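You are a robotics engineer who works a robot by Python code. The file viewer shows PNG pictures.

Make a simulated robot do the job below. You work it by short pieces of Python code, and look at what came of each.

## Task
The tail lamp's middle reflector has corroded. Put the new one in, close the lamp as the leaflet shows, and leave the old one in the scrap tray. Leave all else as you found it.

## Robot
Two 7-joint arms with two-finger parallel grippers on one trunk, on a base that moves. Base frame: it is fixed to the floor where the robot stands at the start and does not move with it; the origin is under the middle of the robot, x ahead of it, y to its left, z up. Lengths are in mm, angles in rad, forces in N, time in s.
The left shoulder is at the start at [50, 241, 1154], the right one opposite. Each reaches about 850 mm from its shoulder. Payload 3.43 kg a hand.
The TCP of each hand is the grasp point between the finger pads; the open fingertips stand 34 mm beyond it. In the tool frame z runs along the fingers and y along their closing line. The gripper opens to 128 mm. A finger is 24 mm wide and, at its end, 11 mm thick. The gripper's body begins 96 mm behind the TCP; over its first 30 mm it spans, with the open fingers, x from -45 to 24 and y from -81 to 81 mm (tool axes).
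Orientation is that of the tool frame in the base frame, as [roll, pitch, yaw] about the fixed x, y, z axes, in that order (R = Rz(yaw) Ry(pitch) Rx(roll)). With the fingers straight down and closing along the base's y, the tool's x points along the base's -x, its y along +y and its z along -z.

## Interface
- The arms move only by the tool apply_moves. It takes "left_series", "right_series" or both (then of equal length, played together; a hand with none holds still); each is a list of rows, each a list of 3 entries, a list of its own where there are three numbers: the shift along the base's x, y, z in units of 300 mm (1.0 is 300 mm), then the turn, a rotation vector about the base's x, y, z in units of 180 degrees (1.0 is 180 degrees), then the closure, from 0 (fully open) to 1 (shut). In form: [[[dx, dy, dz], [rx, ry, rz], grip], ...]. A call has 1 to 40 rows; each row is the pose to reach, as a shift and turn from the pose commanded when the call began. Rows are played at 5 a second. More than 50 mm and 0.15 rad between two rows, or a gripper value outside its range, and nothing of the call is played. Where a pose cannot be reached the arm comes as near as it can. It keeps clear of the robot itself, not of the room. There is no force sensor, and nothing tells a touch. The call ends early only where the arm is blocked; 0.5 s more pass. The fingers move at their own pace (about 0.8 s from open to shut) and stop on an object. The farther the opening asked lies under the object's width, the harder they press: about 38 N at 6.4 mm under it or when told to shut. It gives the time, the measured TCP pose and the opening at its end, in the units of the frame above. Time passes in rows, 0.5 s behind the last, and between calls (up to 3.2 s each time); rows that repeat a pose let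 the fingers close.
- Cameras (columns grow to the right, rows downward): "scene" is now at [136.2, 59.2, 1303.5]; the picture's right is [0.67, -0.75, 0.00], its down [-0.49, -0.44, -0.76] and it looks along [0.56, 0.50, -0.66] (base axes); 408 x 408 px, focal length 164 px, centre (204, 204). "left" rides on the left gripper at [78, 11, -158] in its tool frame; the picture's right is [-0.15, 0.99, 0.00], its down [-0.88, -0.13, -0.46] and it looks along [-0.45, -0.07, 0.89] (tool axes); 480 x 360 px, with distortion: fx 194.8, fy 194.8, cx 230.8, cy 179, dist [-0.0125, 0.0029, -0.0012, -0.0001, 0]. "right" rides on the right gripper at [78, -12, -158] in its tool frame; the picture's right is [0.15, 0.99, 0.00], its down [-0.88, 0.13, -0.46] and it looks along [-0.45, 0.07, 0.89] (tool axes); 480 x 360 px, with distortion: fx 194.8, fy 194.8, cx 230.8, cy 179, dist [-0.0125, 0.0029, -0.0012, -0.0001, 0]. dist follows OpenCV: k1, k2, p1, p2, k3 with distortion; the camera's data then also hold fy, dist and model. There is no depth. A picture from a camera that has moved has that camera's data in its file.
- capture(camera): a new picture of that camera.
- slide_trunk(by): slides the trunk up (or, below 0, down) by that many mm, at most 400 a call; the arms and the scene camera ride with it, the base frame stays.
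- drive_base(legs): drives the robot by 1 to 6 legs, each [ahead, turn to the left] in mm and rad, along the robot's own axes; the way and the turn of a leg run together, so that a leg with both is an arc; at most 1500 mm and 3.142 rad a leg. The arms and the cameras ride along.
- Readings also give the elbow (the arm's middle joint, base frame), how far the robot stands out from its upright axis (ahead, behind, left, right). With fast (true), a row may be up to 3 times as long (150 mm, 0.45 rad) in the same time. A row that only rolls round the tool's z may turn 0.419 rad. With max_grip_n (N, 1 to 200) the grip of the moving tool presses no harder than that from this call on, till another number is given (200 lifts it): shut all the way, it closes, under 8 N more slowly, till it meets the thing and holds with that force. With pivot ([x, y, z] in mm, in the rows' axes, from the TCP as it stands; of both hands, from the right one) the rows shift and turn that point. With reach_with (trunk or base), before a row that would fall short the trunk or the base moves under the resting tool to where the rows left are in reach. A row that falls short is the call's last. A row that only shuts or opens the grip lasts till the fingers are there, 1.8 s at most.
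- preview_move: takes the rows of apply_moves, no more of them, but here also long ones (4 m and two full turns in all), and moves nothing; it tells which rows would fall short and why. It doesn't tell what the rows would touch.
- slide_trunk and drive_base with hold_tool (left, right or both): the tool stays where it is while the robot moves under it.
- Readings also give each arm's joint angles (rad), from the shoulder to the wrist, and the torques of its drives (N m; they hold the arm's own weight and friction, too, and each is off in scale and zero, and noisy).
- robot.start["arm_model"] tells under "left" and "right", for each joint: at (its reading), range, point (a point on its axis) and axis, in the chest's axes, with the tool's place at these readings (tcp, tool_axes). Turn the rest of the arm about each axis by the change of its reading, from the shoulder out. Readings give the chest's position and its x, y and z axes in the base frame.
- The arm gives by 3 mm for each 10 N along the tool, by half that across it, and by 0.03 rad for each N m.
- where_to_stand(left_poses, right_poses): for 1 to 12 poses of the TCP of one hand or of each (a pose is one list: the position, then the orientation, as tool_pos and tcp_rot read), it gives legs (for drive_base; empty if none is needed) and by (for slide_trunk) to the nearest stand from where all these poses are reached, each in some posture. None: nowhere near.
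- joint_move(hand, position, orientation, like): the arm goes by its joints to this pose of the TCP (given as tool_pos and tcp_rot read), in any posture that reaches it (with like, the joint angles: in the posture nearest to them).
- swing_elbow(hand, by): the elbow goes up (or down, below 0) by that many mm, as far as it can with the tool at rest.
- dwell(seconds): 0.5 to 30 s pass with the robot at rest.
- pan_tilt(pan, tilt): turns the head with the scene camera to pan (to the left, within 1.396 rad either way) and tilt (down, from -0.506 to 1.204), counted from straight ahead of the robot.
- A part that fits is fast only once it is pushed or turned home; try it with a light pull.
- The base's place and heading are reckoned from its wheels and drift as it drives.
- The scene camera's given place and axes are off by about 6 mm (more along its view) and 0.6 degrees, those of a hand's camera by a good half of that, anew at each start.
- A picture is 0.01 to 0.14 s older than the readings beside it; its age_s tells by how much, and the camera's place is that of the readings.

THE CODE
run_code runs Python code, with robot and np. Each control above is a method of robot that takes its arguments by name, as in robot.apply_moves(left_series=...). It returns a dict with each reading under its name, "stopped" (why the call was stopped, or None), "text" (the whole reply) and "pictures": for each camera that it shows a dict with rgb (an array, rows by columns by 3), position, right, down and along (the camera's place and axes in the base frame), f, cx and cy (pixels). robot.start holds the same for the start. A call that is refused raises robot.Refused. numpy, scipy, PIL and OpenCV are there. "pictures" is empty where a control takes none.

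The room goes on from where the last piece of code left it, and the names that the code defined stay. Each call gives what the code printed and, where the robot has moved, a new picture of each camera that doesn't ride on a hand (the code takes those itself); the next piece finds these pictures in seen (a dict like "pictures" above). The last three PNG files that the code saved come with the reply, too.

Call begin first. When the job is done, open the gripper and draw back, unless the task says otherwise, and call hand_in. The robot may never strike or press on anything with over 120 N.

Request:
begin()

```text
The code runs in /workdir/runs/start0.
clock: 0.0
left_tool_pos: [295.0, 444.5, 1103.1]
left_tcp_rot: [-3.14, 0.0, -3.14]
left_finger_gap: 127.9
left_joint angles: [0.45, 2.011, -0.103, 1.979, 2.091, -1.738, 0.332]
left_joint torques: [3.43, 8.87, 4.86, -2.95, 0.09, -0.06, -0.04]
left_elbow: [9.2, 522.8, 1282.3]
right_tool_pos: [368.6, 61.5, 1160.8]
right_tcp_rot: [-3.141, 0.0, -3.14]
right_finger_gap: 127.9
right_joint angles: [2.032, -0.01, -1.319, 1.347, 1.988, -1.887, 1.485]
right_joint torques: [11.08, 2.45, 6.92, -1.71, 0.1, -0.01, -0.02]
right_elbow: [324.4, -218.7, 1298.0]
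trunk travel left (down, up): [-325.0, 76.0]
robot x, y, heading: [0.5, -0.7, 0.001]
stands out: [413.0, 280.0, 592.0, 294.0]
chest position: [-0.1, -0.4, 1153.5]
chest axes: [[1.0, 0.0, 0.0], [0.0, 1.0, 0.0], [0.0, 0.0, 1.0]]
head pan, tilt: [0.73, 0.714]
at 0 s; pictures: scene
```

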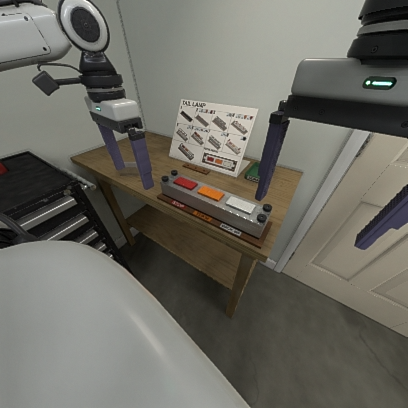

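```python
from PIL import Image
import cv2, json
print(robot.start.keys())
print(robot.start['arm_model'])
print(robot.start['text'])
def save(p,name,scale=2,crop=None):
    im=Image.fromarray(p['rgb'] if isinstance(p,dict) else p)
    if crop: im=im.crop(crop)
    im=im.resize((int(im.width*scale),int(im.height*scale)),Image.LANCZOS)
    im.save(name)
r=robot.capture(camera='left'); L=r['pictures']['left']; save(L,'l.png')
print({k:v for k,v in L.items() if k!='rgb'})
r=robot.capture(camera='right'); R_=r['pictures']['right']; save(R_,'r.png')
r=robot.capture(camera='scene'); S=r['pictures']['scene']; save(S,'s.png',5,(120,80,320,280))
print({k:v for k,v in S.items() if k!='rgb'})
print(r['text'])
```

```text
dict_keys(['stopped', 'text', 'clock', 'left_tool_pos', 'left_tcp_rot', 'left_finger_gap', 'left_joint angles', 'left_joint torques', 'left_elbow', 'right_tool_pos', 'right_tcp_rot', 'right_finger_gap', 'right_joint angles', 'right_joint torques', 'right_elbow', 'trunk travel left (down, up)', 'robot x, y, heading', 'stands out', 'chest position', 'chest axes', 'head pan, tilt', 'pictures', 'arm_model'])
{'left': {'at': [0.45012, 2.01097, -0.1035, 1.97938, 2.0909, -1.73782, 0.33126], 'range': [[-1.15192, 2.96706], [-0.40143, 2.56563], [-2.56563, 2.56563], [0.03491, 2.51327], [-2.86234, 2.86234], [-2.00713, 2.00713], [-3.00197, 3.00197]], 'point': [[50.0, 176.8, 0.0], [50.0, 241.2, 0.0], [32.8, 325.3, 35.7], [11.3, 522.5, 125.9], [104.8, 508.8, 151.8], [295.1, 443.7, 186.0], [295.2, 443.7, 131.0]], 'axis': [[0.0, -1.0, 0.0], [0.9004, 0.0, 0.4351], [0.1854, -0.9047, -0.3837], [0.2985, 0.4239, -0.8551], [-0.9328, 0.3191, -0.1674], [-0.3236, -0.9462, -0.0007], [-0.0014, -0.0003, 1.0]], 'slides': [False, False, False, False, False, False, False], 'tcp': [295.5, 443.8,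 -50.0], 'tool_axes': [[-1.0, -0.0018, -0.0014], [-0.0018, 1.0, 0.0003], [0.0014, 0.0003, -1.0]]}, 'right': {'at': [2.03209, -0.011, -1.31982, 1.34757, 1.98828, -1.8867, 1.48562], 'range': [[-1.15192, 2.96706], [-0.40143, 2.56563], [-2.56563, 2.56563], [0.03491, 2.51327], [-2.86234, 2.86234], [-2.00713, 2.00713], [-3.00197, 3.00197]], 'point': [[50.0, -176.7, 0.0], [50.0, -241.1, 0.0], [133.3, -240.1, 41.4], [325.2, -218.3, 142.3], [351.0, -131.5, 179.9], [367.5, 61.7, 243.3], [367.5, 61.7, 188.3]], 'axis': [[0.0, -1.0, 0.0], [0.4451, 0.0, -0.8955], [0.8954, 0.0111, 0.4451], [-0.4287, -0.2484, 0.8686], [0.0811, 0.947, 0.3108], [0.9963, -0.0854, 0.0005], [0.0005, 0.0001, -1.0]], 'slides': [False, False, False, False, False, False, False], 'tcp': [367.6, 61.7, 7.3], 'tool_axes': [[-1.0, 0.0004, -0.0005], [0.0004, 1.0, 0.0001], [0.0005, 0.0001, -1.0]]}}
clock: 0.0
left_tool_pos: [295.0, 444.5, 1103.1]
left_tcp_rot: [-3.14, 0.0, -3.14]
left_finger_gap: 127.9
left_joint angles: [0.45, 2.011, -0.103, 1.979, 2.091, -1.738, 0.332]
left_joint torques: [3.43, 8.87, 4.86, -2.95, 0.09, -0.06, -0.04]
left_elbow: [9.2, 522.8, 1282.3]
right_tool_pos: [368.6, 61.5, 1160.8]
right_tcp_rot: [-3.141, 0.0, -3.14]
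right_finger_gap: 127.9
right_joint angles: [2.032, -0.01, -1.319, 1.347, 1.988, -1.887, 1.485]
right_joint torques: [11.08, 2.45, 6.92, -1.71, 0.1, -0.01, -0.02]
right_elbow: [324.4, -218.7, 1298.0]
trunk travel left (down, up): [-325.0, 76.0]
robot x, y, heading: [0.5, -0.7, 0.001]
stands out: [413.0, 280.0, 592.0, 294.0]
chest position: [-0.1, -0.4, 1153.5]
chest axes: [[1.0, 0.0, 0.0], [0.0, 1.0, 0.0], [0.0, 0.0, 1.0]]
head pan, tilt: [0.73, 0.714]
{'position': array([ 217.4,  455.8, 1261.2]), 'right': array([ 1.446e-01,  9.895e-01, -1.000e-04]), 'down': array([ 0.8802, -0.1286,  0.4568]), 'along': array([ 0.452 , -0.0662, -0.8895]), 'f': 194.8, 'cx': 230.8, 'cy': 179.0, 'fy': 194.8, 'dist': array([-0.0125,  0.0029, -0.0012, -0.0001,  0.    ]), 'model': 'radial', 'age_s': 0.038}
{'position': array([ 136.2,   59.2, 1303.5]), 'right': array([ 0.6668, -0.7452,  0.    ]), 'down': array([-0.4881, -0.4368, -0.7556]), 'along': array([ 0.5631,  0.5038, -0.655 ]), 'f': 164.5, 'cx': 204.0, 'cy': 204.0, 'age_s': 0.022}
taken
at 0 s; pictures: l.png, r.png, s.png
```

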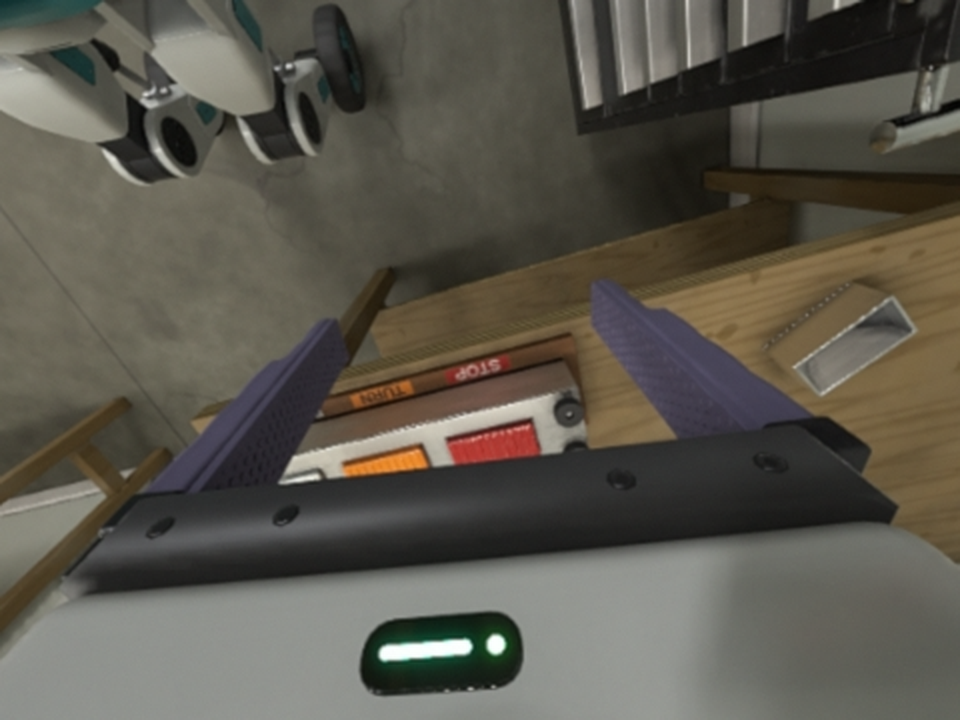

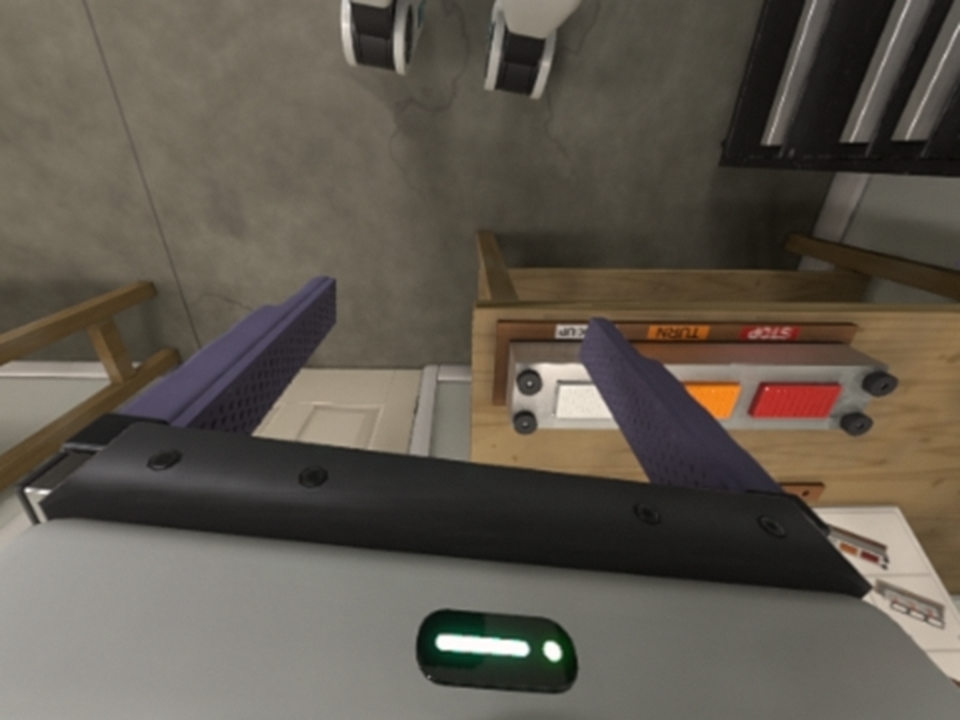

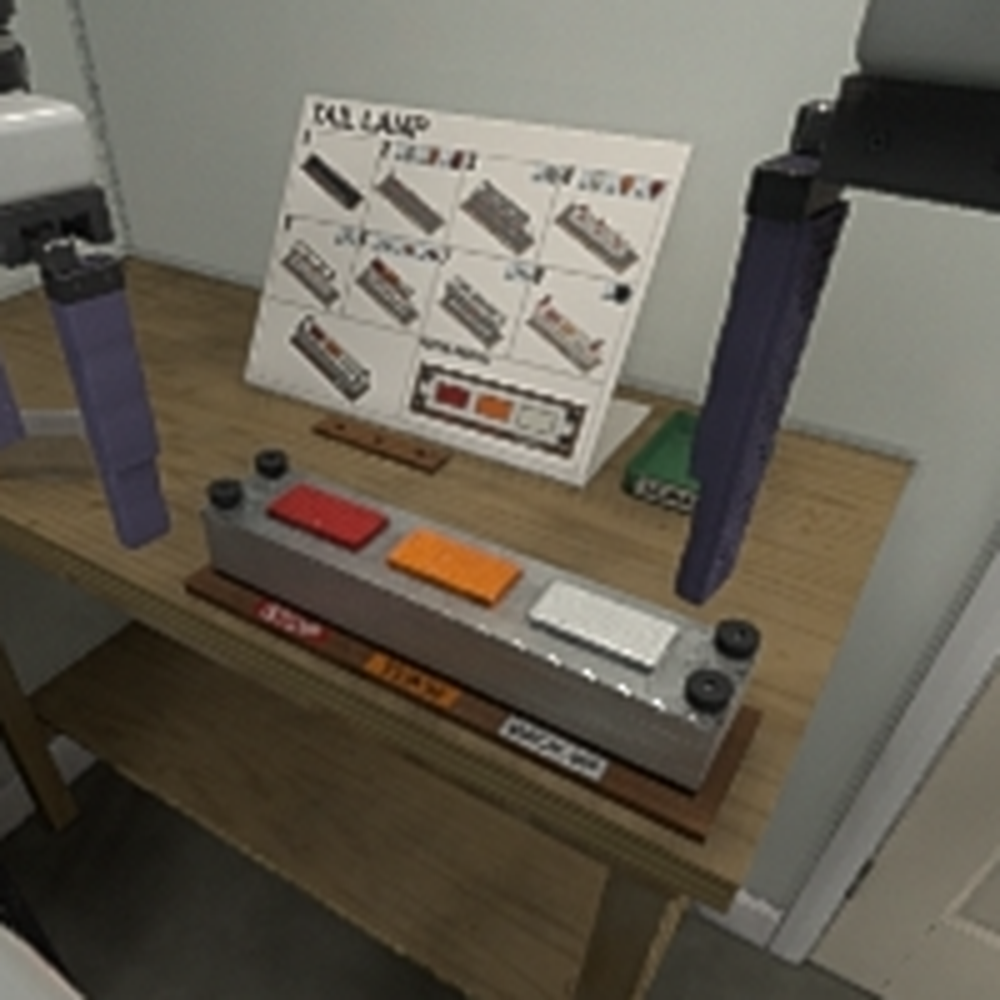

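```python
from scipy.spatial.transform import Rotation as Rot
np.set_printoptions(precision=1,suppress=True,linewidth=160)
def ray(p,u,v):
    if 'dist' in p:
        K=np.array([[p['f'],0,p['cx']],[0,p['fy'],p['cy']],[0,0,1]])
        x,y=cv2.undistortPoints(np.array([[[u,v]]],float),K,np.array(p['dist']))[0,0]
    else:
        x=(u-p['cx'])/p['f']; y=(v-p['cy'])/p['f']
    d=x*np.array(p['right'])+y*np.array(p['down'])+np.array(p['along'])
    return np.array(p['position'],float),d/np.linalg.norm(d)
def proj(p,P):
    P=np.atleast_2d(np.array(P,float))-p['position']
    c=np.stack([P@p['right'],P@p['down'],P@p['along']],1)
    if 'dist' in p:
        K=np.array([[p['f'],0,p['cx']],[0,p['fy'],p['cy']],[0,0,1]])
        return cv2.projectPoints(c,np.zeros(3),np.zeros(3),K,np.array(p['dist']))[0][:,0]
    return c[:,:2]/c[:,2:]*p['f']+[p['cx'],p['cy']]
def onz(p,u,v,z):
    o,d=ray(p,u,v); return o+d*(z-o[2])/d[2]
def tri(*obs):
    A=np.zeros((3,3));b=np.zeros(3)
    rs=[ray(*o) for o in obs]
    for o,d in rs:
        M=np.eye(3)-np.outer(d,d);A+=M;b+=M@o
    X=np.linalg.solve(A,b)
    return X,np.array([np.linalg.norm(np.cross(X-o,d)) for o,d in rs])
s=lambda u,v:(S,120+u/5-.4,80+v/5-.4)
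print('nut front-left',tri(s(226,492),(L,568/2,411/2),(R_,880/2,382/2)))
print('nut back-left',tri(s(271,462),(R_,856/2,424/2)))
print('nut front-right',tri(s(710,688),(R_,528/2,381/2)))
print('nut back-right',tri(s(738,636),(R_,525/2,421/2)))
print('board FL',tri(s(187,583),(L,574/2,335/2),(R_,855/2,324/2)))
print('board FR',tri(s(703,835),(R_,497/2,322/2)))
print('table FR',tri(s(738,885),(R_,474/2,308/2)))
```

```text
nut front-left (array([433.3, 521.5, 969.8]), array([3.1, 0.4, 3.1]))
nut back-left (array([488.8, 534.3, 966.6]), array([3.5, 3.5]))
nut front-right (array([480.7, 150.5, 977.2]), array([3.3, 3.3]))
nut back-right (array([528.4, 157.7, 979.7]), array([3.2, 3.2]))
board FL (array([397.1, 547.2, 889.6]), array([3.7, 0.9, 3.9]))
board FR (array([451.7, 119.9, 899.1]), array([4., 4.]))
table FR (array([441.9,  91.3, 889.9]), array([3.8, 3.8]))
at 0 s; pictures: none, as the robot has not moved
```

```python
for n,uv in dict(leafBL=(245,380),leafBR=(583,487),rack1=(315,428),rack2=(445,465),tray=(630,490),tableBR=(915,458),tableBL=(130,258)).items():
    print(n,onz(*s(*uv),885))
print('new refl',onz(L,850/2,350/2,910))
pics=[]
for pan,tilt in [(1.3,0.7),(0.0,0.7),(-0.9,0.7)]:
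    r=robot.pan_tilt(pan=pan,tilt=tilt); pics.append(robot.capture(camera='scene')['pictures']['scene'])
save(np.hstack([p['rgb'] for p in pics]),'s.png',1.5)
r=robot.pan_tilt(pan=0.6,tilt=0.7)
```

```text
leafBL [681.  825.9 885. ]
leafBR [746.  397.8 885. ]
rack1 [655.4 676.9 885. ]
rack2 [689.2 523.2 885. ]
tray [771.4 361.4 885. ]
tableBR [1015.9  178.9  885. ]
tableBL [ 844.2 1314.5  885. ]
new refl [444.3 820.4 910. ]
at 7 s; pictures: scene, s.png
```

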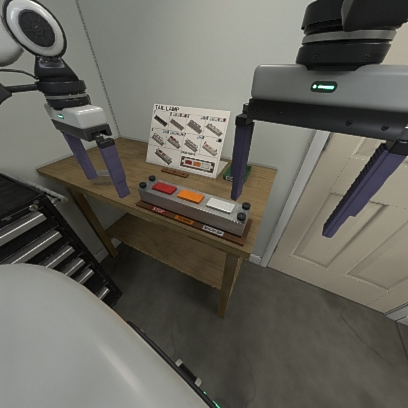

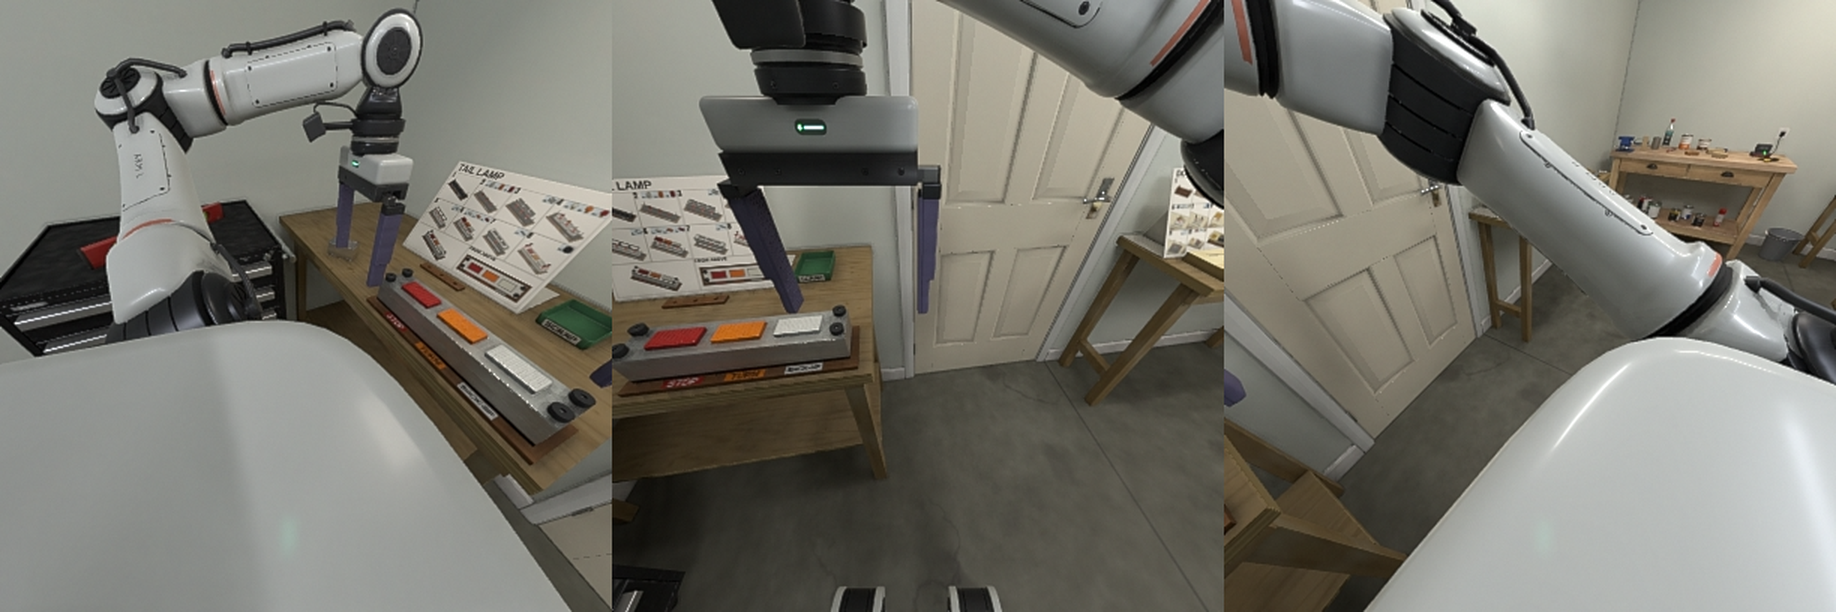

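```python
state={'last':robot.start}
def rd(): return state['last']
def meas(h,r=None):
    r=r or rd()
    return np.array(r[h+'_tool_pos'],float),Rot.from_euler('xyz',r[h+'_tcp_rot'])
def upd(r):
    state['last']=r
    if r.get('stopped'): print('STOPPED:',r['stopped'])
    return r
upd(robot.dwell(seconds=0.5))
cmd={}
grip={'left':0.0,'right':0.0}
def sync(h=None):
    for k in ([h] if h else ['left','right']): cmd[k]=meas(k)
sync()
def ori(yaw=0,pitch=0,roll=0):
    # fingers down, then pitch (deg, + swings the fingers forward), roll about x, then yaw
    return Rot.from_euler('z',yaw,degrees=True)*Rot.from_euler('x',roll,degrees=True)*Rot.from_euler('y',-pitch,degrees=True)*Rot.from_euler('y',180,degrees=True)
def g_of(gap): return float(np.clip(1-gap/128.,0,1))
def mkrows(h,way,step=30,rstep=0.12):
    p0,R0=cmd[h]; p,R=p0,R0; g=grip[h]; rows=[]
    for w in way:
        P=p if w[0] is None else np.array(w[0],float); Q=R if w[1] is None else w[1]
        G=g if len(w)<3 or w[2] is None else w[2]
        rv=(Q*R.inv()).as_rotvec()
        n=max(1,int(np.ceil(np.linalg.norm(P-p)/step)),int(np.ceil(np.linalg.norm(rv)/rstep)))
        for i in range(1,n+1):
            t=i/n
            rows.append((p+(P-p)*t,Rot.from_rotvec(rv*t)*R,G))
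        p,R,g=P,Q,G
    return rows
def fmt(h,rows):
    p0,R0=cmd[h]
    return [[list(map(float,(p-p0)/300)),list(map(float,(R*R0.inv()).as_rotvec()/np.pi)),float(g)] for p,R,g in rows]
def play(h,rows,quiet=False,**kw):
    while rows:
        ch,rows=rows[:40],rows[40:]
        r=upd(robot.apply_moves(**{h+'_series':fmt(h,ch)},**kw))
        grip[h]=ch[-1][2]
        if r.get('stopped'):
            print(r['text']); sync(h); return False
        cmd[h]=(ch[-1][0],ch[-1][1])
    p,R=meas(h)
    if not quiet: print(h,p,'err',p-cmd[h][0],'rot err deg',np.degrees((R*cmd[h][1].inv()).as_rotvec()),'gap',rd()[h+'_finger_gap'])
    return True
def mv(h,pos=None,R=None,g=None,step=30,rstep=0.12,quiet=False,**kw):
    return play(h,mkrows(h,[(pos,R,g)],step,rstep),quiet,**kw)
def path(h,way,step=30,rstep=0.12,quiet=False,**kw):
    return play(h,mkrows(h,way,step,rstep),quiet,**kw)
def prev(h,way):
    rows=mkrows(h,way,60,0.2)
    r=robot.preview_move(**{h+'_series':fmt(h,rows)}); print(r['text']); return r
def cap(c):
    return robot.capture(camera=c)['pictures'][c]
def up(p,name,scale=2,crop=None):
    # hand pictures shown turned by 180 degrees
    im=Image.fromarray(p['rgb'])
    if crop: im=im.crop(crop)
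    im.resize((int(im.width*scale),int(im.height*scale)),Image.LANCZOS).rotate(180).save(name)
print(ori().as_matrix(), ori(0,50).as_matrix())
prev('left',[([540,590,1150],ori(8.5,50))])
```

```text
[[-1.  0.  0.]
 [ 0.  1.  0.]
 [-0.  0. -1.]] [[-0.6  0.   0.8]
 [ 0.   1.   0. ]
 [-0.8  0.  -0.6]]
every row is in reach
at 7 s; pictures: scene
```

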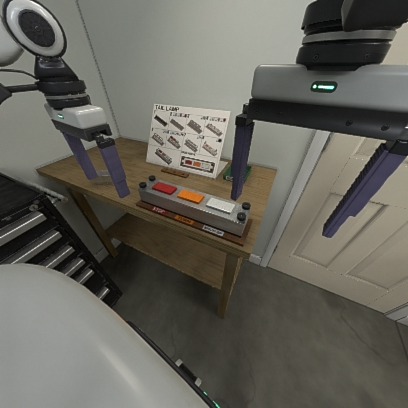

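```python
mv('left',[560,590,1150],ori(8.5,45))
L1=cap('left'); up(L1,'l.png',2.5)
```

```text
left [ 560.1  588.5 1149.6] err [ 0.1 -1.5 -0.4] rot err deg [0.2 0.2 0. ] gap 127.9
at 10 s; pictures: scene, l.png
```

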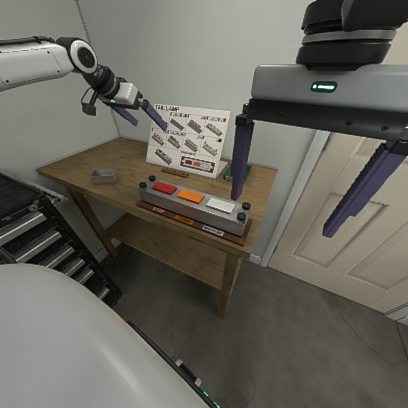

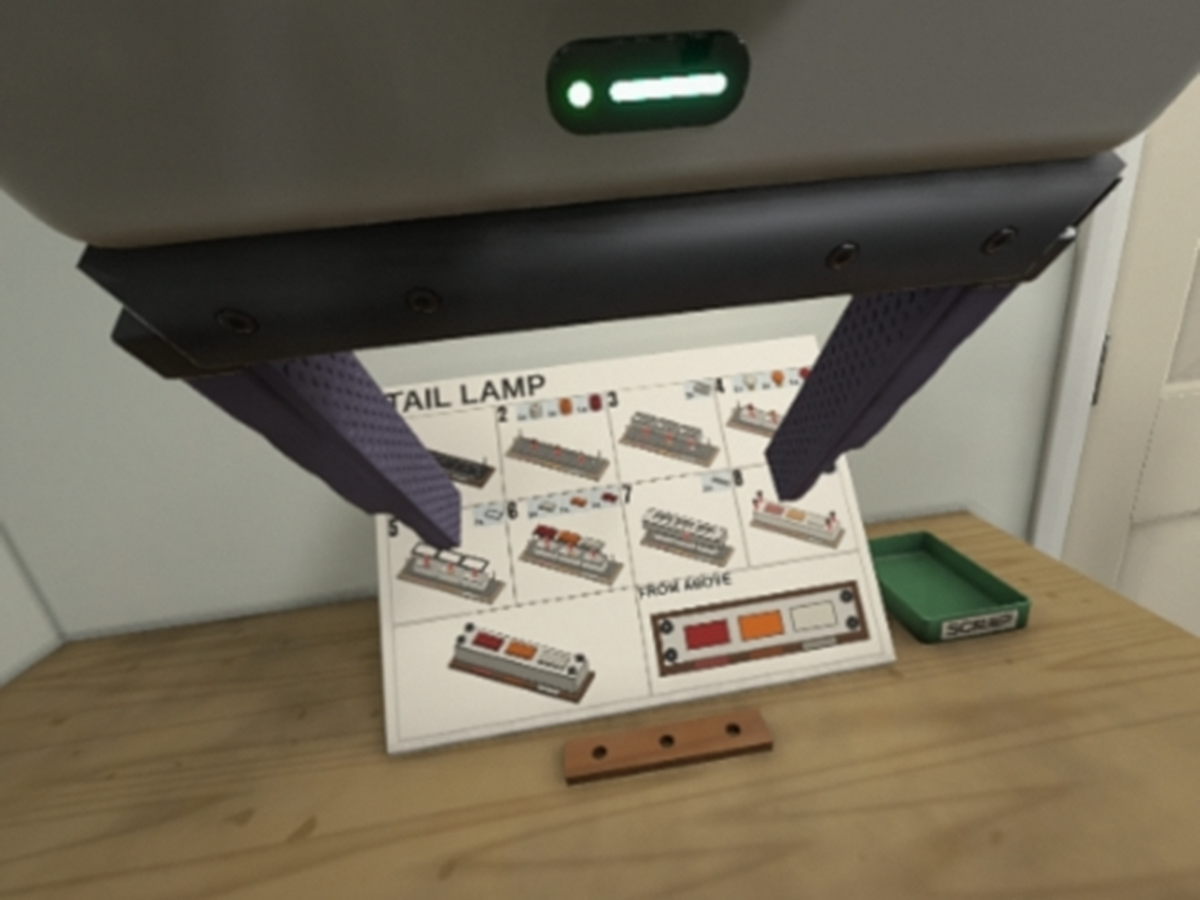

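```python
def U(p,x,y,sc=2.5,crop=(0,0,480,360)):
    # pixel of a turned, enlarged picture -> observation
    return (p,crop[2]-x/sc-0.5,crop[3]-y/sc-0.5)
print('TR',tri(s(691,143),U(L1,813,335)))
print('BR',tri(s(583,487),U(L1,895,661)))
print('BL',tri(s(245,380),U(L1,388,753)))
print('rack',tri(s(315,428),U(L1,566,780)),tri(s(435,470),U(L1,773,745)))
```

```text
TR (array([ 881.4,  418.9, 1149.5]), array([3.6, 3.6]))
BR (array([735.3, 393.2, 889.3]), array([2.6, 2.6]))
BL (array([657. , 795.1, 901.3]), array([2., 2.]))
rack (array([635.9, 657.7, 897. ]), array([3.2, 3.2])) (array([659.1, 513.3, 893.5]), array([3.3, 3.3]))
at 10 s; pictures: none, as the robot has not moved
```

```python
BL=np.array([660,797,890.]);BR=np.array([735,393,889.]);TR=np.array([881,419,1149.])
eu=(BR-BL)/np.linalg.norm(BR-BL); ev=TR-BR; ev-=eu*(ev@eu); H=np.linalg.norm(ev); ev/=H; W=np.linalg.norm(BR-BL); nn=np.cross(eu,ev)
print(W,H,nn*100)
def rect(p,O,a,b,ur,vr,sc):
    uu,vv=np.meshgrid(np.arange(ur[0],ur[1],1/sc),np.arange(vr[1],vr[0],-1/sc))
    P=O+uu[...,None]*a+vv[...,None]*b
    q=proj(p,P.reshape(-1,3)).reshape(uu.shape+(2,)).astype(np.float32)
    return cv2.remap(p['rgb'],q[...,0],q[...,1],cv2.INTER_CUBIC)
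def leafpose(u,v,d=70): return BL+eu*u+ev*v+nn*d
Rl=ori(10,60)
prev('left',[(leafpose(110,250),Rl),(leafpose(310,250),Rl)])
mv('left',leafpose(110,250),Rl)
La=cap('left'); Image.fromarray(rect(La,BL,eu,ev,(-10,260),(70,310),5)).save('a.png')
mv('left',leafpose(310,250),Rl)
Lb=cap('left'); Image.fromarray(rect(Lb,BL,eu,ev,(160,430),(70,310),5)).save('b.png')
```

```text
410.90388170471203 299.3188853019067 [-85.4 -16.   49.5]
left hand would fall short: row 3, 4, 5, 6 (row 3: joint 1 at its end (1 is at the shoulder); short by 7.0 mm and 0.0 rad; another posture of the arm reaches the last pose; with reach_with the robot looks for a place from which the rows are in reach)
left [ 691.6  667.2 1144.2] err [-50.6 -32.6   2.6] rot err deg [-0.2  4.1 -0.5] gap 127.9
left [ 727.7  470.1 1144.9] err [-51.  -33.    3.8] rot err deg [-0.2  4.  -0.2] gap 127.9
at 14 s; pictures: scene, a.png, b.png
```

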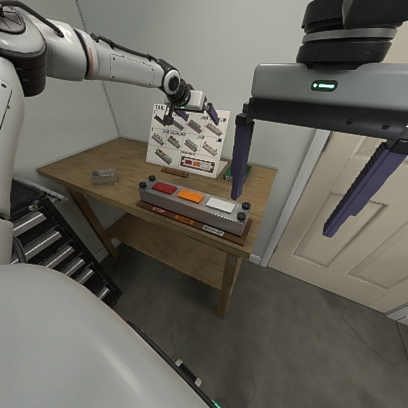

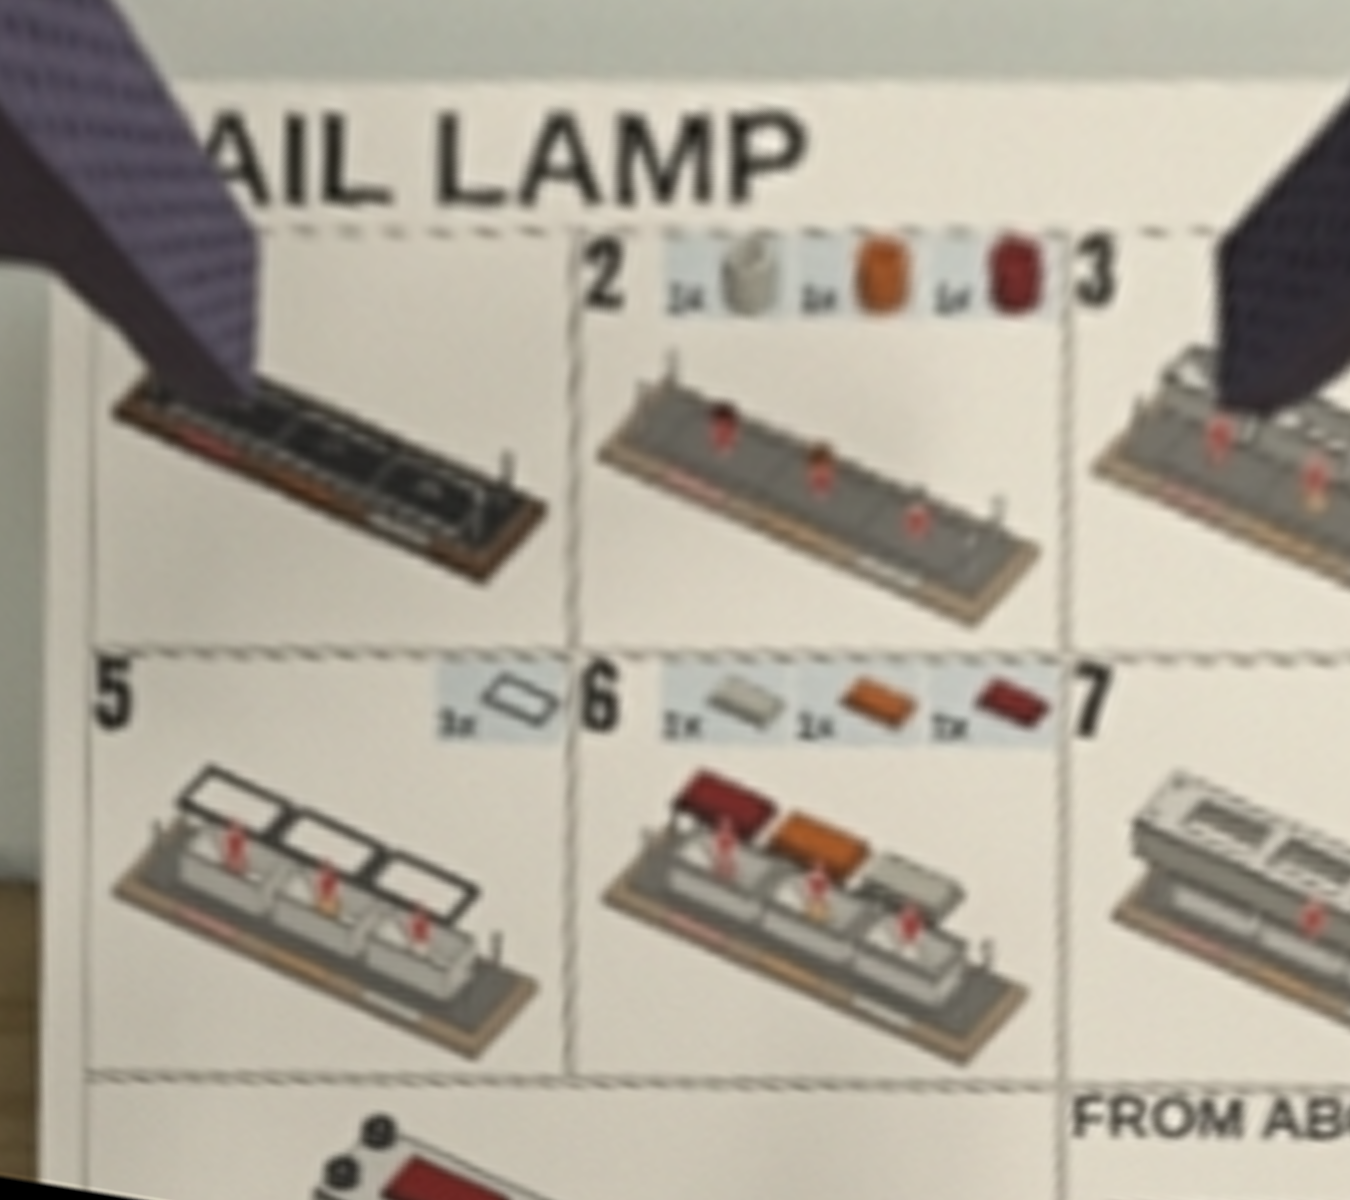

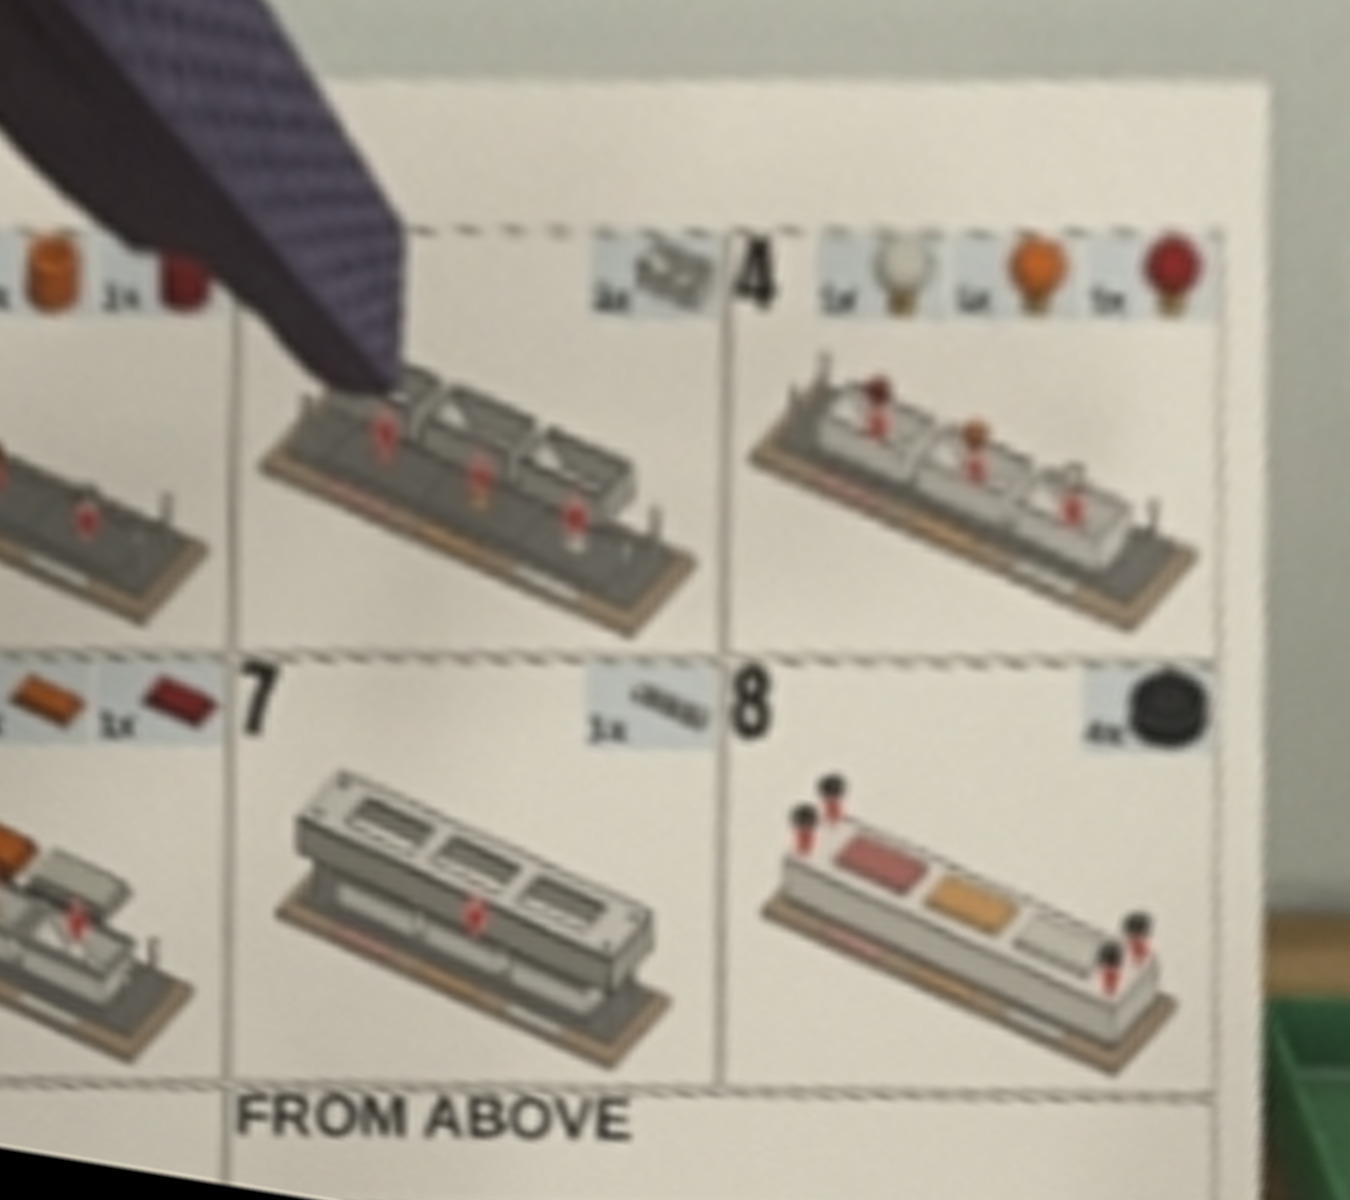

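```python
print(rd()['text'])
sync('left')
def play(h,rows,quiet=False,**kw):
    while rows:
        ch,rows=rows[:40],rows[40:]
        r=upd(robot.apply_moves(**{h+'_series':fmt(h,ch)},**kw))
        grip[h]=ch[-1][2]
        p,R=meas(h)
        if r.get('stopped') or 'short' in r['text'] or np.linalg.norm(p-ch[-1][0])>8:
            print(r['text']); sync(h); raise RuntimeError('move did not finish: '+str(p-ch[-1][0]))
        cmd[h]=(ch[-1][0],ch[-1][1])
    p,R=meas(h)
    if not quiet: print(h,p,'err',p-cmd[h][0],'rot err deg',np.degrees((R*cmd[h][1].inv()).as_rotvec()),'gap',rd()[h+'_finger_gap'])
    return True
mv('left',leafpose(290,150,75),Rl)
Lc=cap('left'); Image.fromarray(rect(Lc,BL,eu,ev,(160,430),(-10,190),5)).save('a.png')
up(Lc,'b.png',2.5)
```

```text
clock: 13.6
left_tool_pos: [727.7, 470.1, 1144.9]
left_tcp_rot: [3.125, 0.978, -2.985]
left_finger_gap: 127.9
left_joint angles: [-0.77, 2.484, 0.384, 1.129, 2.03, -0.433, 0.426]
left_joint torques: [13.68, 5.32, 4.16, -5.48, 0.01, 0.63, -0.08]
left_elbow: [240.1, 426.2, 1318.1]
right_tool_pos: [368.5, 61.5, 1160.9]
right_tcp_rot: [-3.141, 0.0, -3.14]
right_finger_gap: 127.9
right_joint angles: [2.033, -0.012, -1.319, 1.346, 1.99, -1.888, 1.485]
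right_joint torques: [10.89, 3.0, 6.78, -1.31, 0.02, 0.07, 0.05]
right_elbow: [324.0, -219.1, 1296.6]
left joints allow a turn about the tool's z of: [3.491, -2.618]
trunk travel left (down, up): [-325.0, 76.0]
robot x, y, heading: [0.5, -0.7, 0.001]
stands out: [774.0, 280.0, 550.0, 294.0]
chest position: [1.9, 0.2, 1152.7]
chest axes: [[1.0, 0.0, 0.0], [0.0, 1.0, 0.0001], [0.0, -0.0001, 1.0]]
head pan, tilt: [0.602, 0.7]
left [ 719.9  514.8 1055.7] err [-2.1  1.7 -1. ] rot err deg [-0.4  0.2 -0.3] gap 127.9
at 15 s; pictures: scene, a.png, b.png
```

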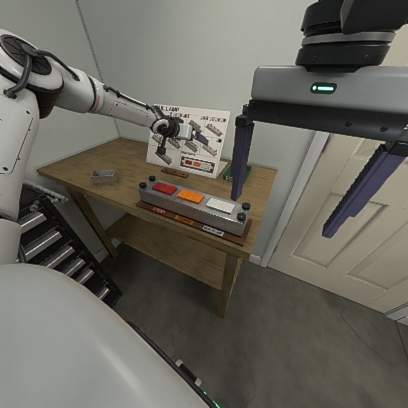

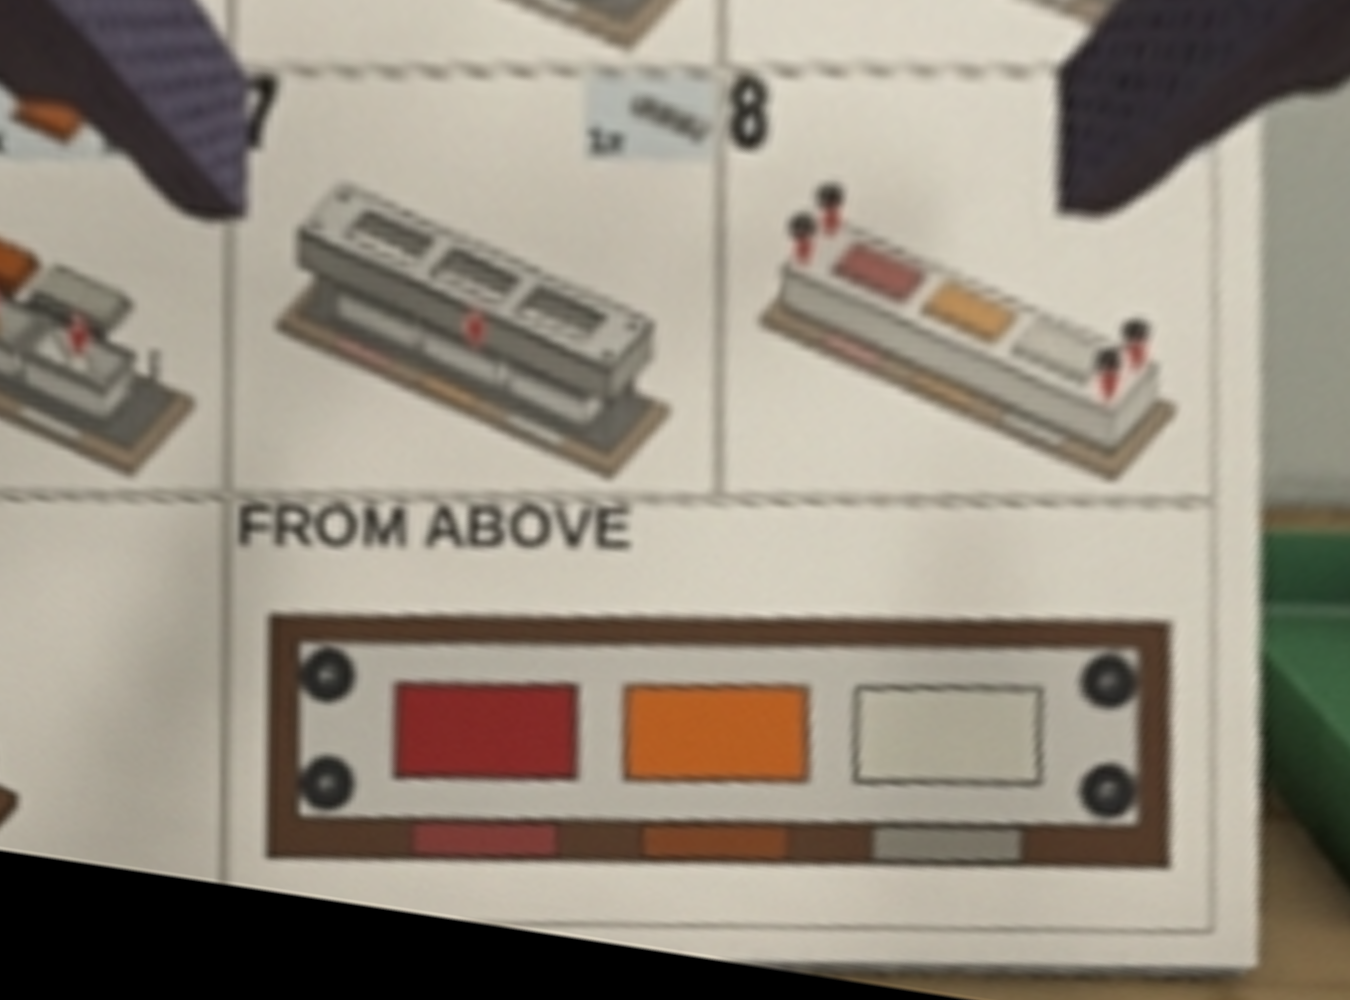

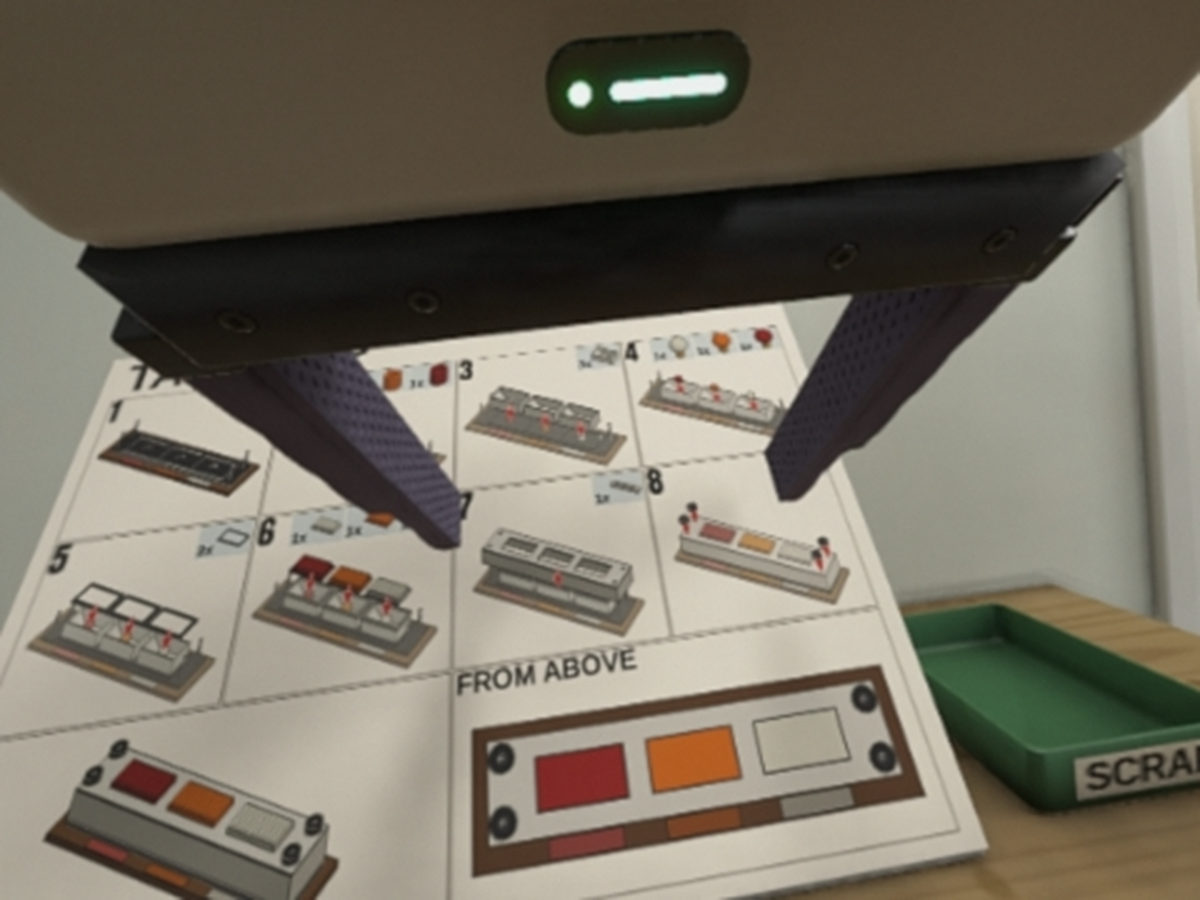

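```python
mv('left',[600,500,1130],Rl)
mv('left',[330,444,1130],ori(0,0))
print(rd()['text'])
print('chest bottom corner',onz(L,578/2,130/2,100),onz(R_,722/2,163/2,100),tri((L,578/2,130/2),(R_,722/2,163/2)))
print('leg FR',tri((L,385/2,272/2),(R_,486/2,233/2)),'leg FL',tri((L,707/2,180/2),(R_,790/2,242/2)))
print('wheels',onz(L,360/2,100/2,80),onz(L,300/2,155/2,40),onz(R_,520/2,95/2,40),onz(R_,375/2,70/2,40))
L2=cap('left'); save(L2,'a.png',2)
r=robot.pan_tilt(pan=1.39,tilt=0.9); S2=cap('scene'); save(S2,'b.png',2)
```

```text
left [ 598.9  501.3 1128.4] err [-1.1  1.3 -1.6] rot err deg [-0.3  0.2 -0.2] gap 127.9
left [ 328.7  444.  1127.9] err [-1.3  0.  -2.1] rot err deg [-0.4  0.1  0.1] gap 127.9
clock: 18.7
left_tool_pos: [328.7, 444.0, 1127.9]
left_tcp_rot: [-3.135, -0.001, -3.14]
left_finger_gap: 127.9
left_joint angles: [0.197, 2.302, -0.073, 1.827, 2.309, -1.543, 0.143]
left_joint torques: [4.12, 8.31, 4.58, -4.53, 0.15, -0.16, -0.09]
left_elbow: [26.8, 473.6, 1358.7]
right_tool_pos: [368.6, 61.4, 1160.9]
right_tcp_rot: [-3.141, 0.0, -3.14]
right_finger_gap: 127.9
right_joint angles: [2.033, -0.012, -1.319, 1.346, 1.988, -1.887, 1.485]
right_joint torques: [11.08, 2.37, 6.64, -1.65, 0.02, 0.06, 0.04]
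right_elbow: [322.4, -220.1, 1293.6]
left joints allow a turn about the tool's z of: [3.316, -2.967]
trunk travel left (down, up): [-325.0, 76.0]
robot x, y, heading: [0.5, -0.7, 0.001]
stands out: [413.0, 280.0, 539.0, 294.0]
chest position: [0.7, -1.2, 1153.6]
chest axes: [[1.0, 0.0, 0.0], [0.0, 1.0, 0.0001], [0.0, -0.0001, 1.0]]
head pan, tilt: [0.602, 0.7]
chest bottom corner [196.2 762.7 100. ] [193.8 775.  100. ] (array([196.9, 752.8, 137.4]), array([0.1, 0.1]))
leg FR (array([499.9, 160.9,  10.6]), array([7.1, 7.1])) leg FL (array([ 376.1, 1168.3,   -4.2]), array([2.4, 2.4]))
wheels [ 48.6 218.4  80. ] [143.8  11.   40. ] [113.5 185.5  40. ] [ 114.9 -211.6   40. ]
at 20 s; pictures: scene, a.png, b.png
```

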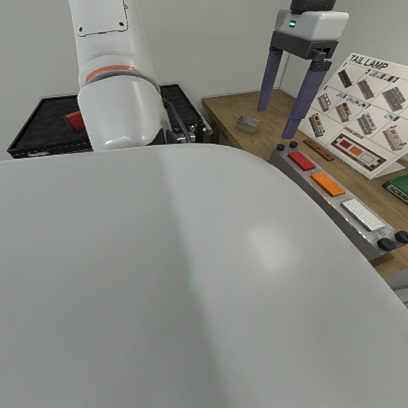

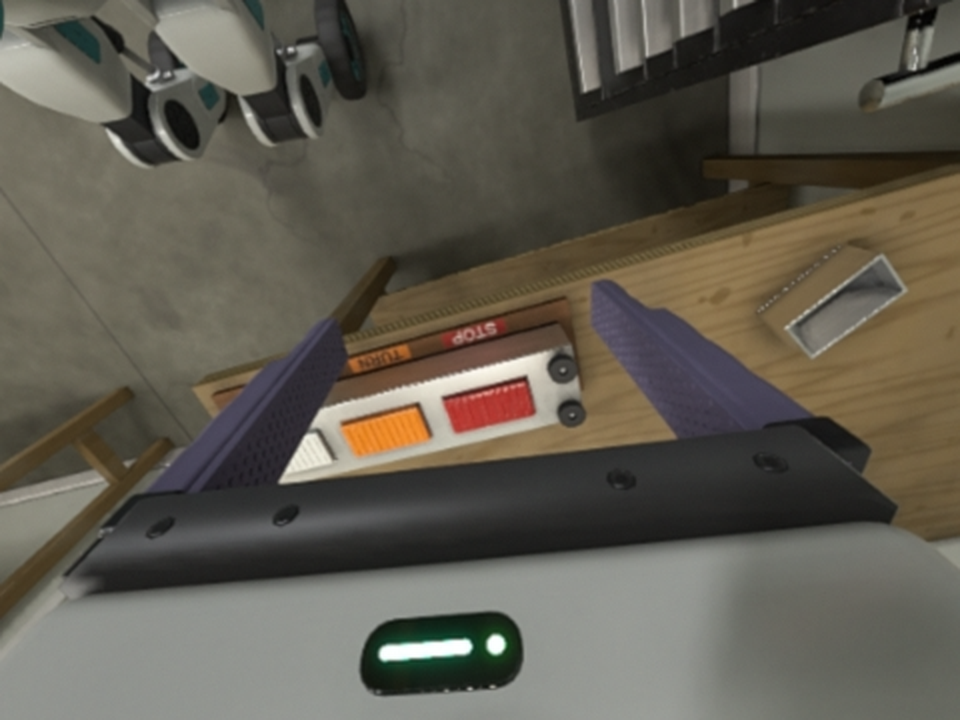

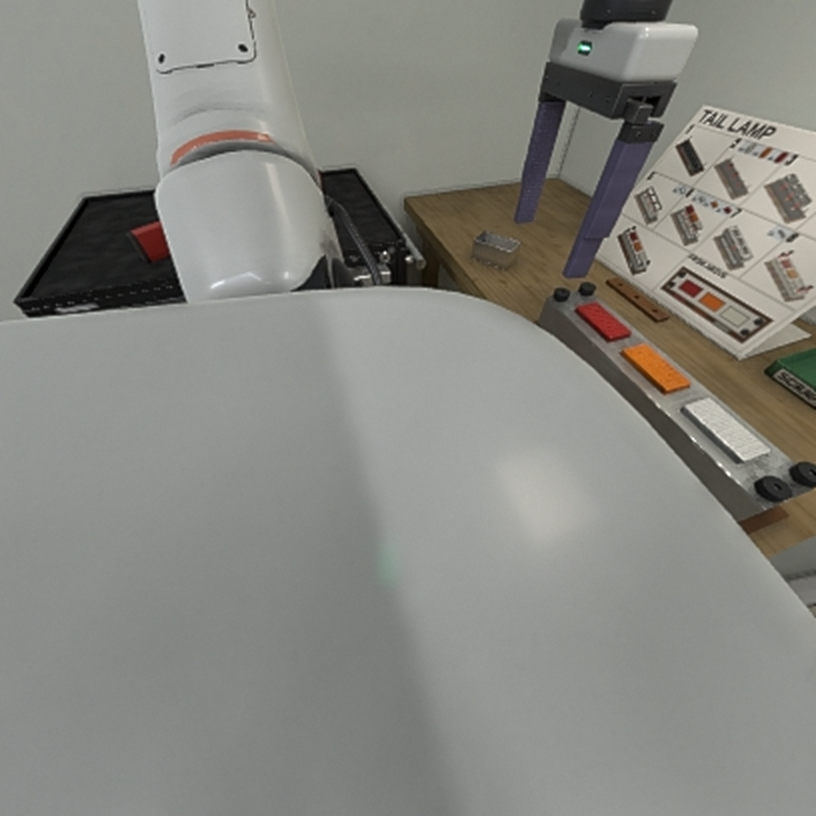

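```python
def onplane(p,u,v,P0,n):
    o,d=ray(p,u,v); return o+d*((np.array(P0)-o)@n)/(d@n)
nch=np.array([-0.135,0.99,0])
print('chest top',onplane(S2,15/2,303/2,[197,755,0],nch))
print('handle',tri((L,882/2,137/2),(L2,875/2,95/2),(S2,385/2,278/2)))
print('red thing',onz(S2,140/2,230/2,950))
def pose6(p,R): return list(map(float,p))+list(map(float,R.as_euler('xyz')))
r=robot.where_to_stand(left_poses=[pose6([433,521,990],ori(8)),pose6([483,341,920],ori(-82)),pose6([444,820,920],ori(-82)),pose6([655,590,930],ori(8))],right_poses=[pose6([481,150,990],ori(8)),pose6([528,157,990],ori(8)),pose6([810,320,940],ori(8))])
print(r['text'])
```

```text
chest top [-470.9  663.9  967.3]
handle (array([228.1, 895.2, 802.3]), array([32.3, 23.3, 55.5]))
red thing [-375.8  962.3  950. ]
legs: None
by: None
at 20 s; pictures: scene
```

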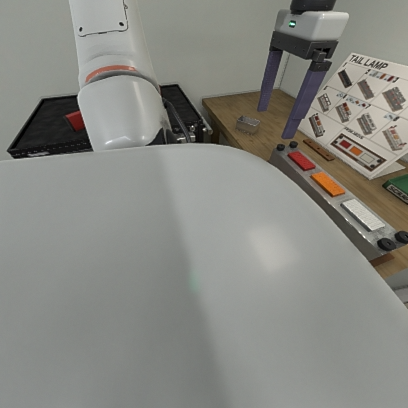

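```python
mv('left',[330,400,1170],ori(0,0))
r=upd(robot.drive_base(legs=[[0,1.216],[286,0],[0,-1.216+0.135]]))
print(r['text'])
sync()
upd(robot.pan_tilt(pan=0.0,tilt=0.85))
S3=cap('scene'); save(S3,'a.png',2.5)
```

```text
left [ 328.2  401.4 1168.1] err [-1.8  1.4 -1.9] rot err deg [-0.3  0.2  0.1] gap 127.9
clock: 28.8
left_tool_pos: [375.2, 709.7, 1166.7]
left_tcp_rot: [-3.136, -0.003, -3.003]
left_finger_gap: 127.9
left_joint angles: [0.143, 2.309, 0.147, 1.812, 2.363, -1.655, 0.279]
left_joint torques: [5.18, 7.5, 4.04, -4.17, 0.09, 0.0, -0.03]
left_elbow: [80.8, 737.2, 1364.0]
right_tool_pos: [459.6, 381.1, 1159.2]
right_tcp_rot: [-3.141, 0.0, -3.003]
right_finger_gap: 127.9
right_joint angles: [2.032, -0.012, -1.319, 1.347, 1.988, -1.887, 1.487]
right_joint torques: [11.06, 2.27, 6.73, -1.9, 0.06, -0.03, -0.02]
right_elbow: [455.9, 95.1, 1294.7]
trunk travel left (down, up): [-325.0, 76.0]
robot x, y, heading: [106.0, 268.0, 0.141]
stands out: [412.0, 280.0, 539.0, 294.0]
chest position: [105.1, 267.6, 1154.0]
chest axes: [[0.9906, 0.137, 0.0001], [-0.137, 0.9906, -0.0002], [-0.0001, 0.0002, 1.0]]
head pan, tilt: [1.388, 0.901]
at 31 s; pictures: scene, a.png
```

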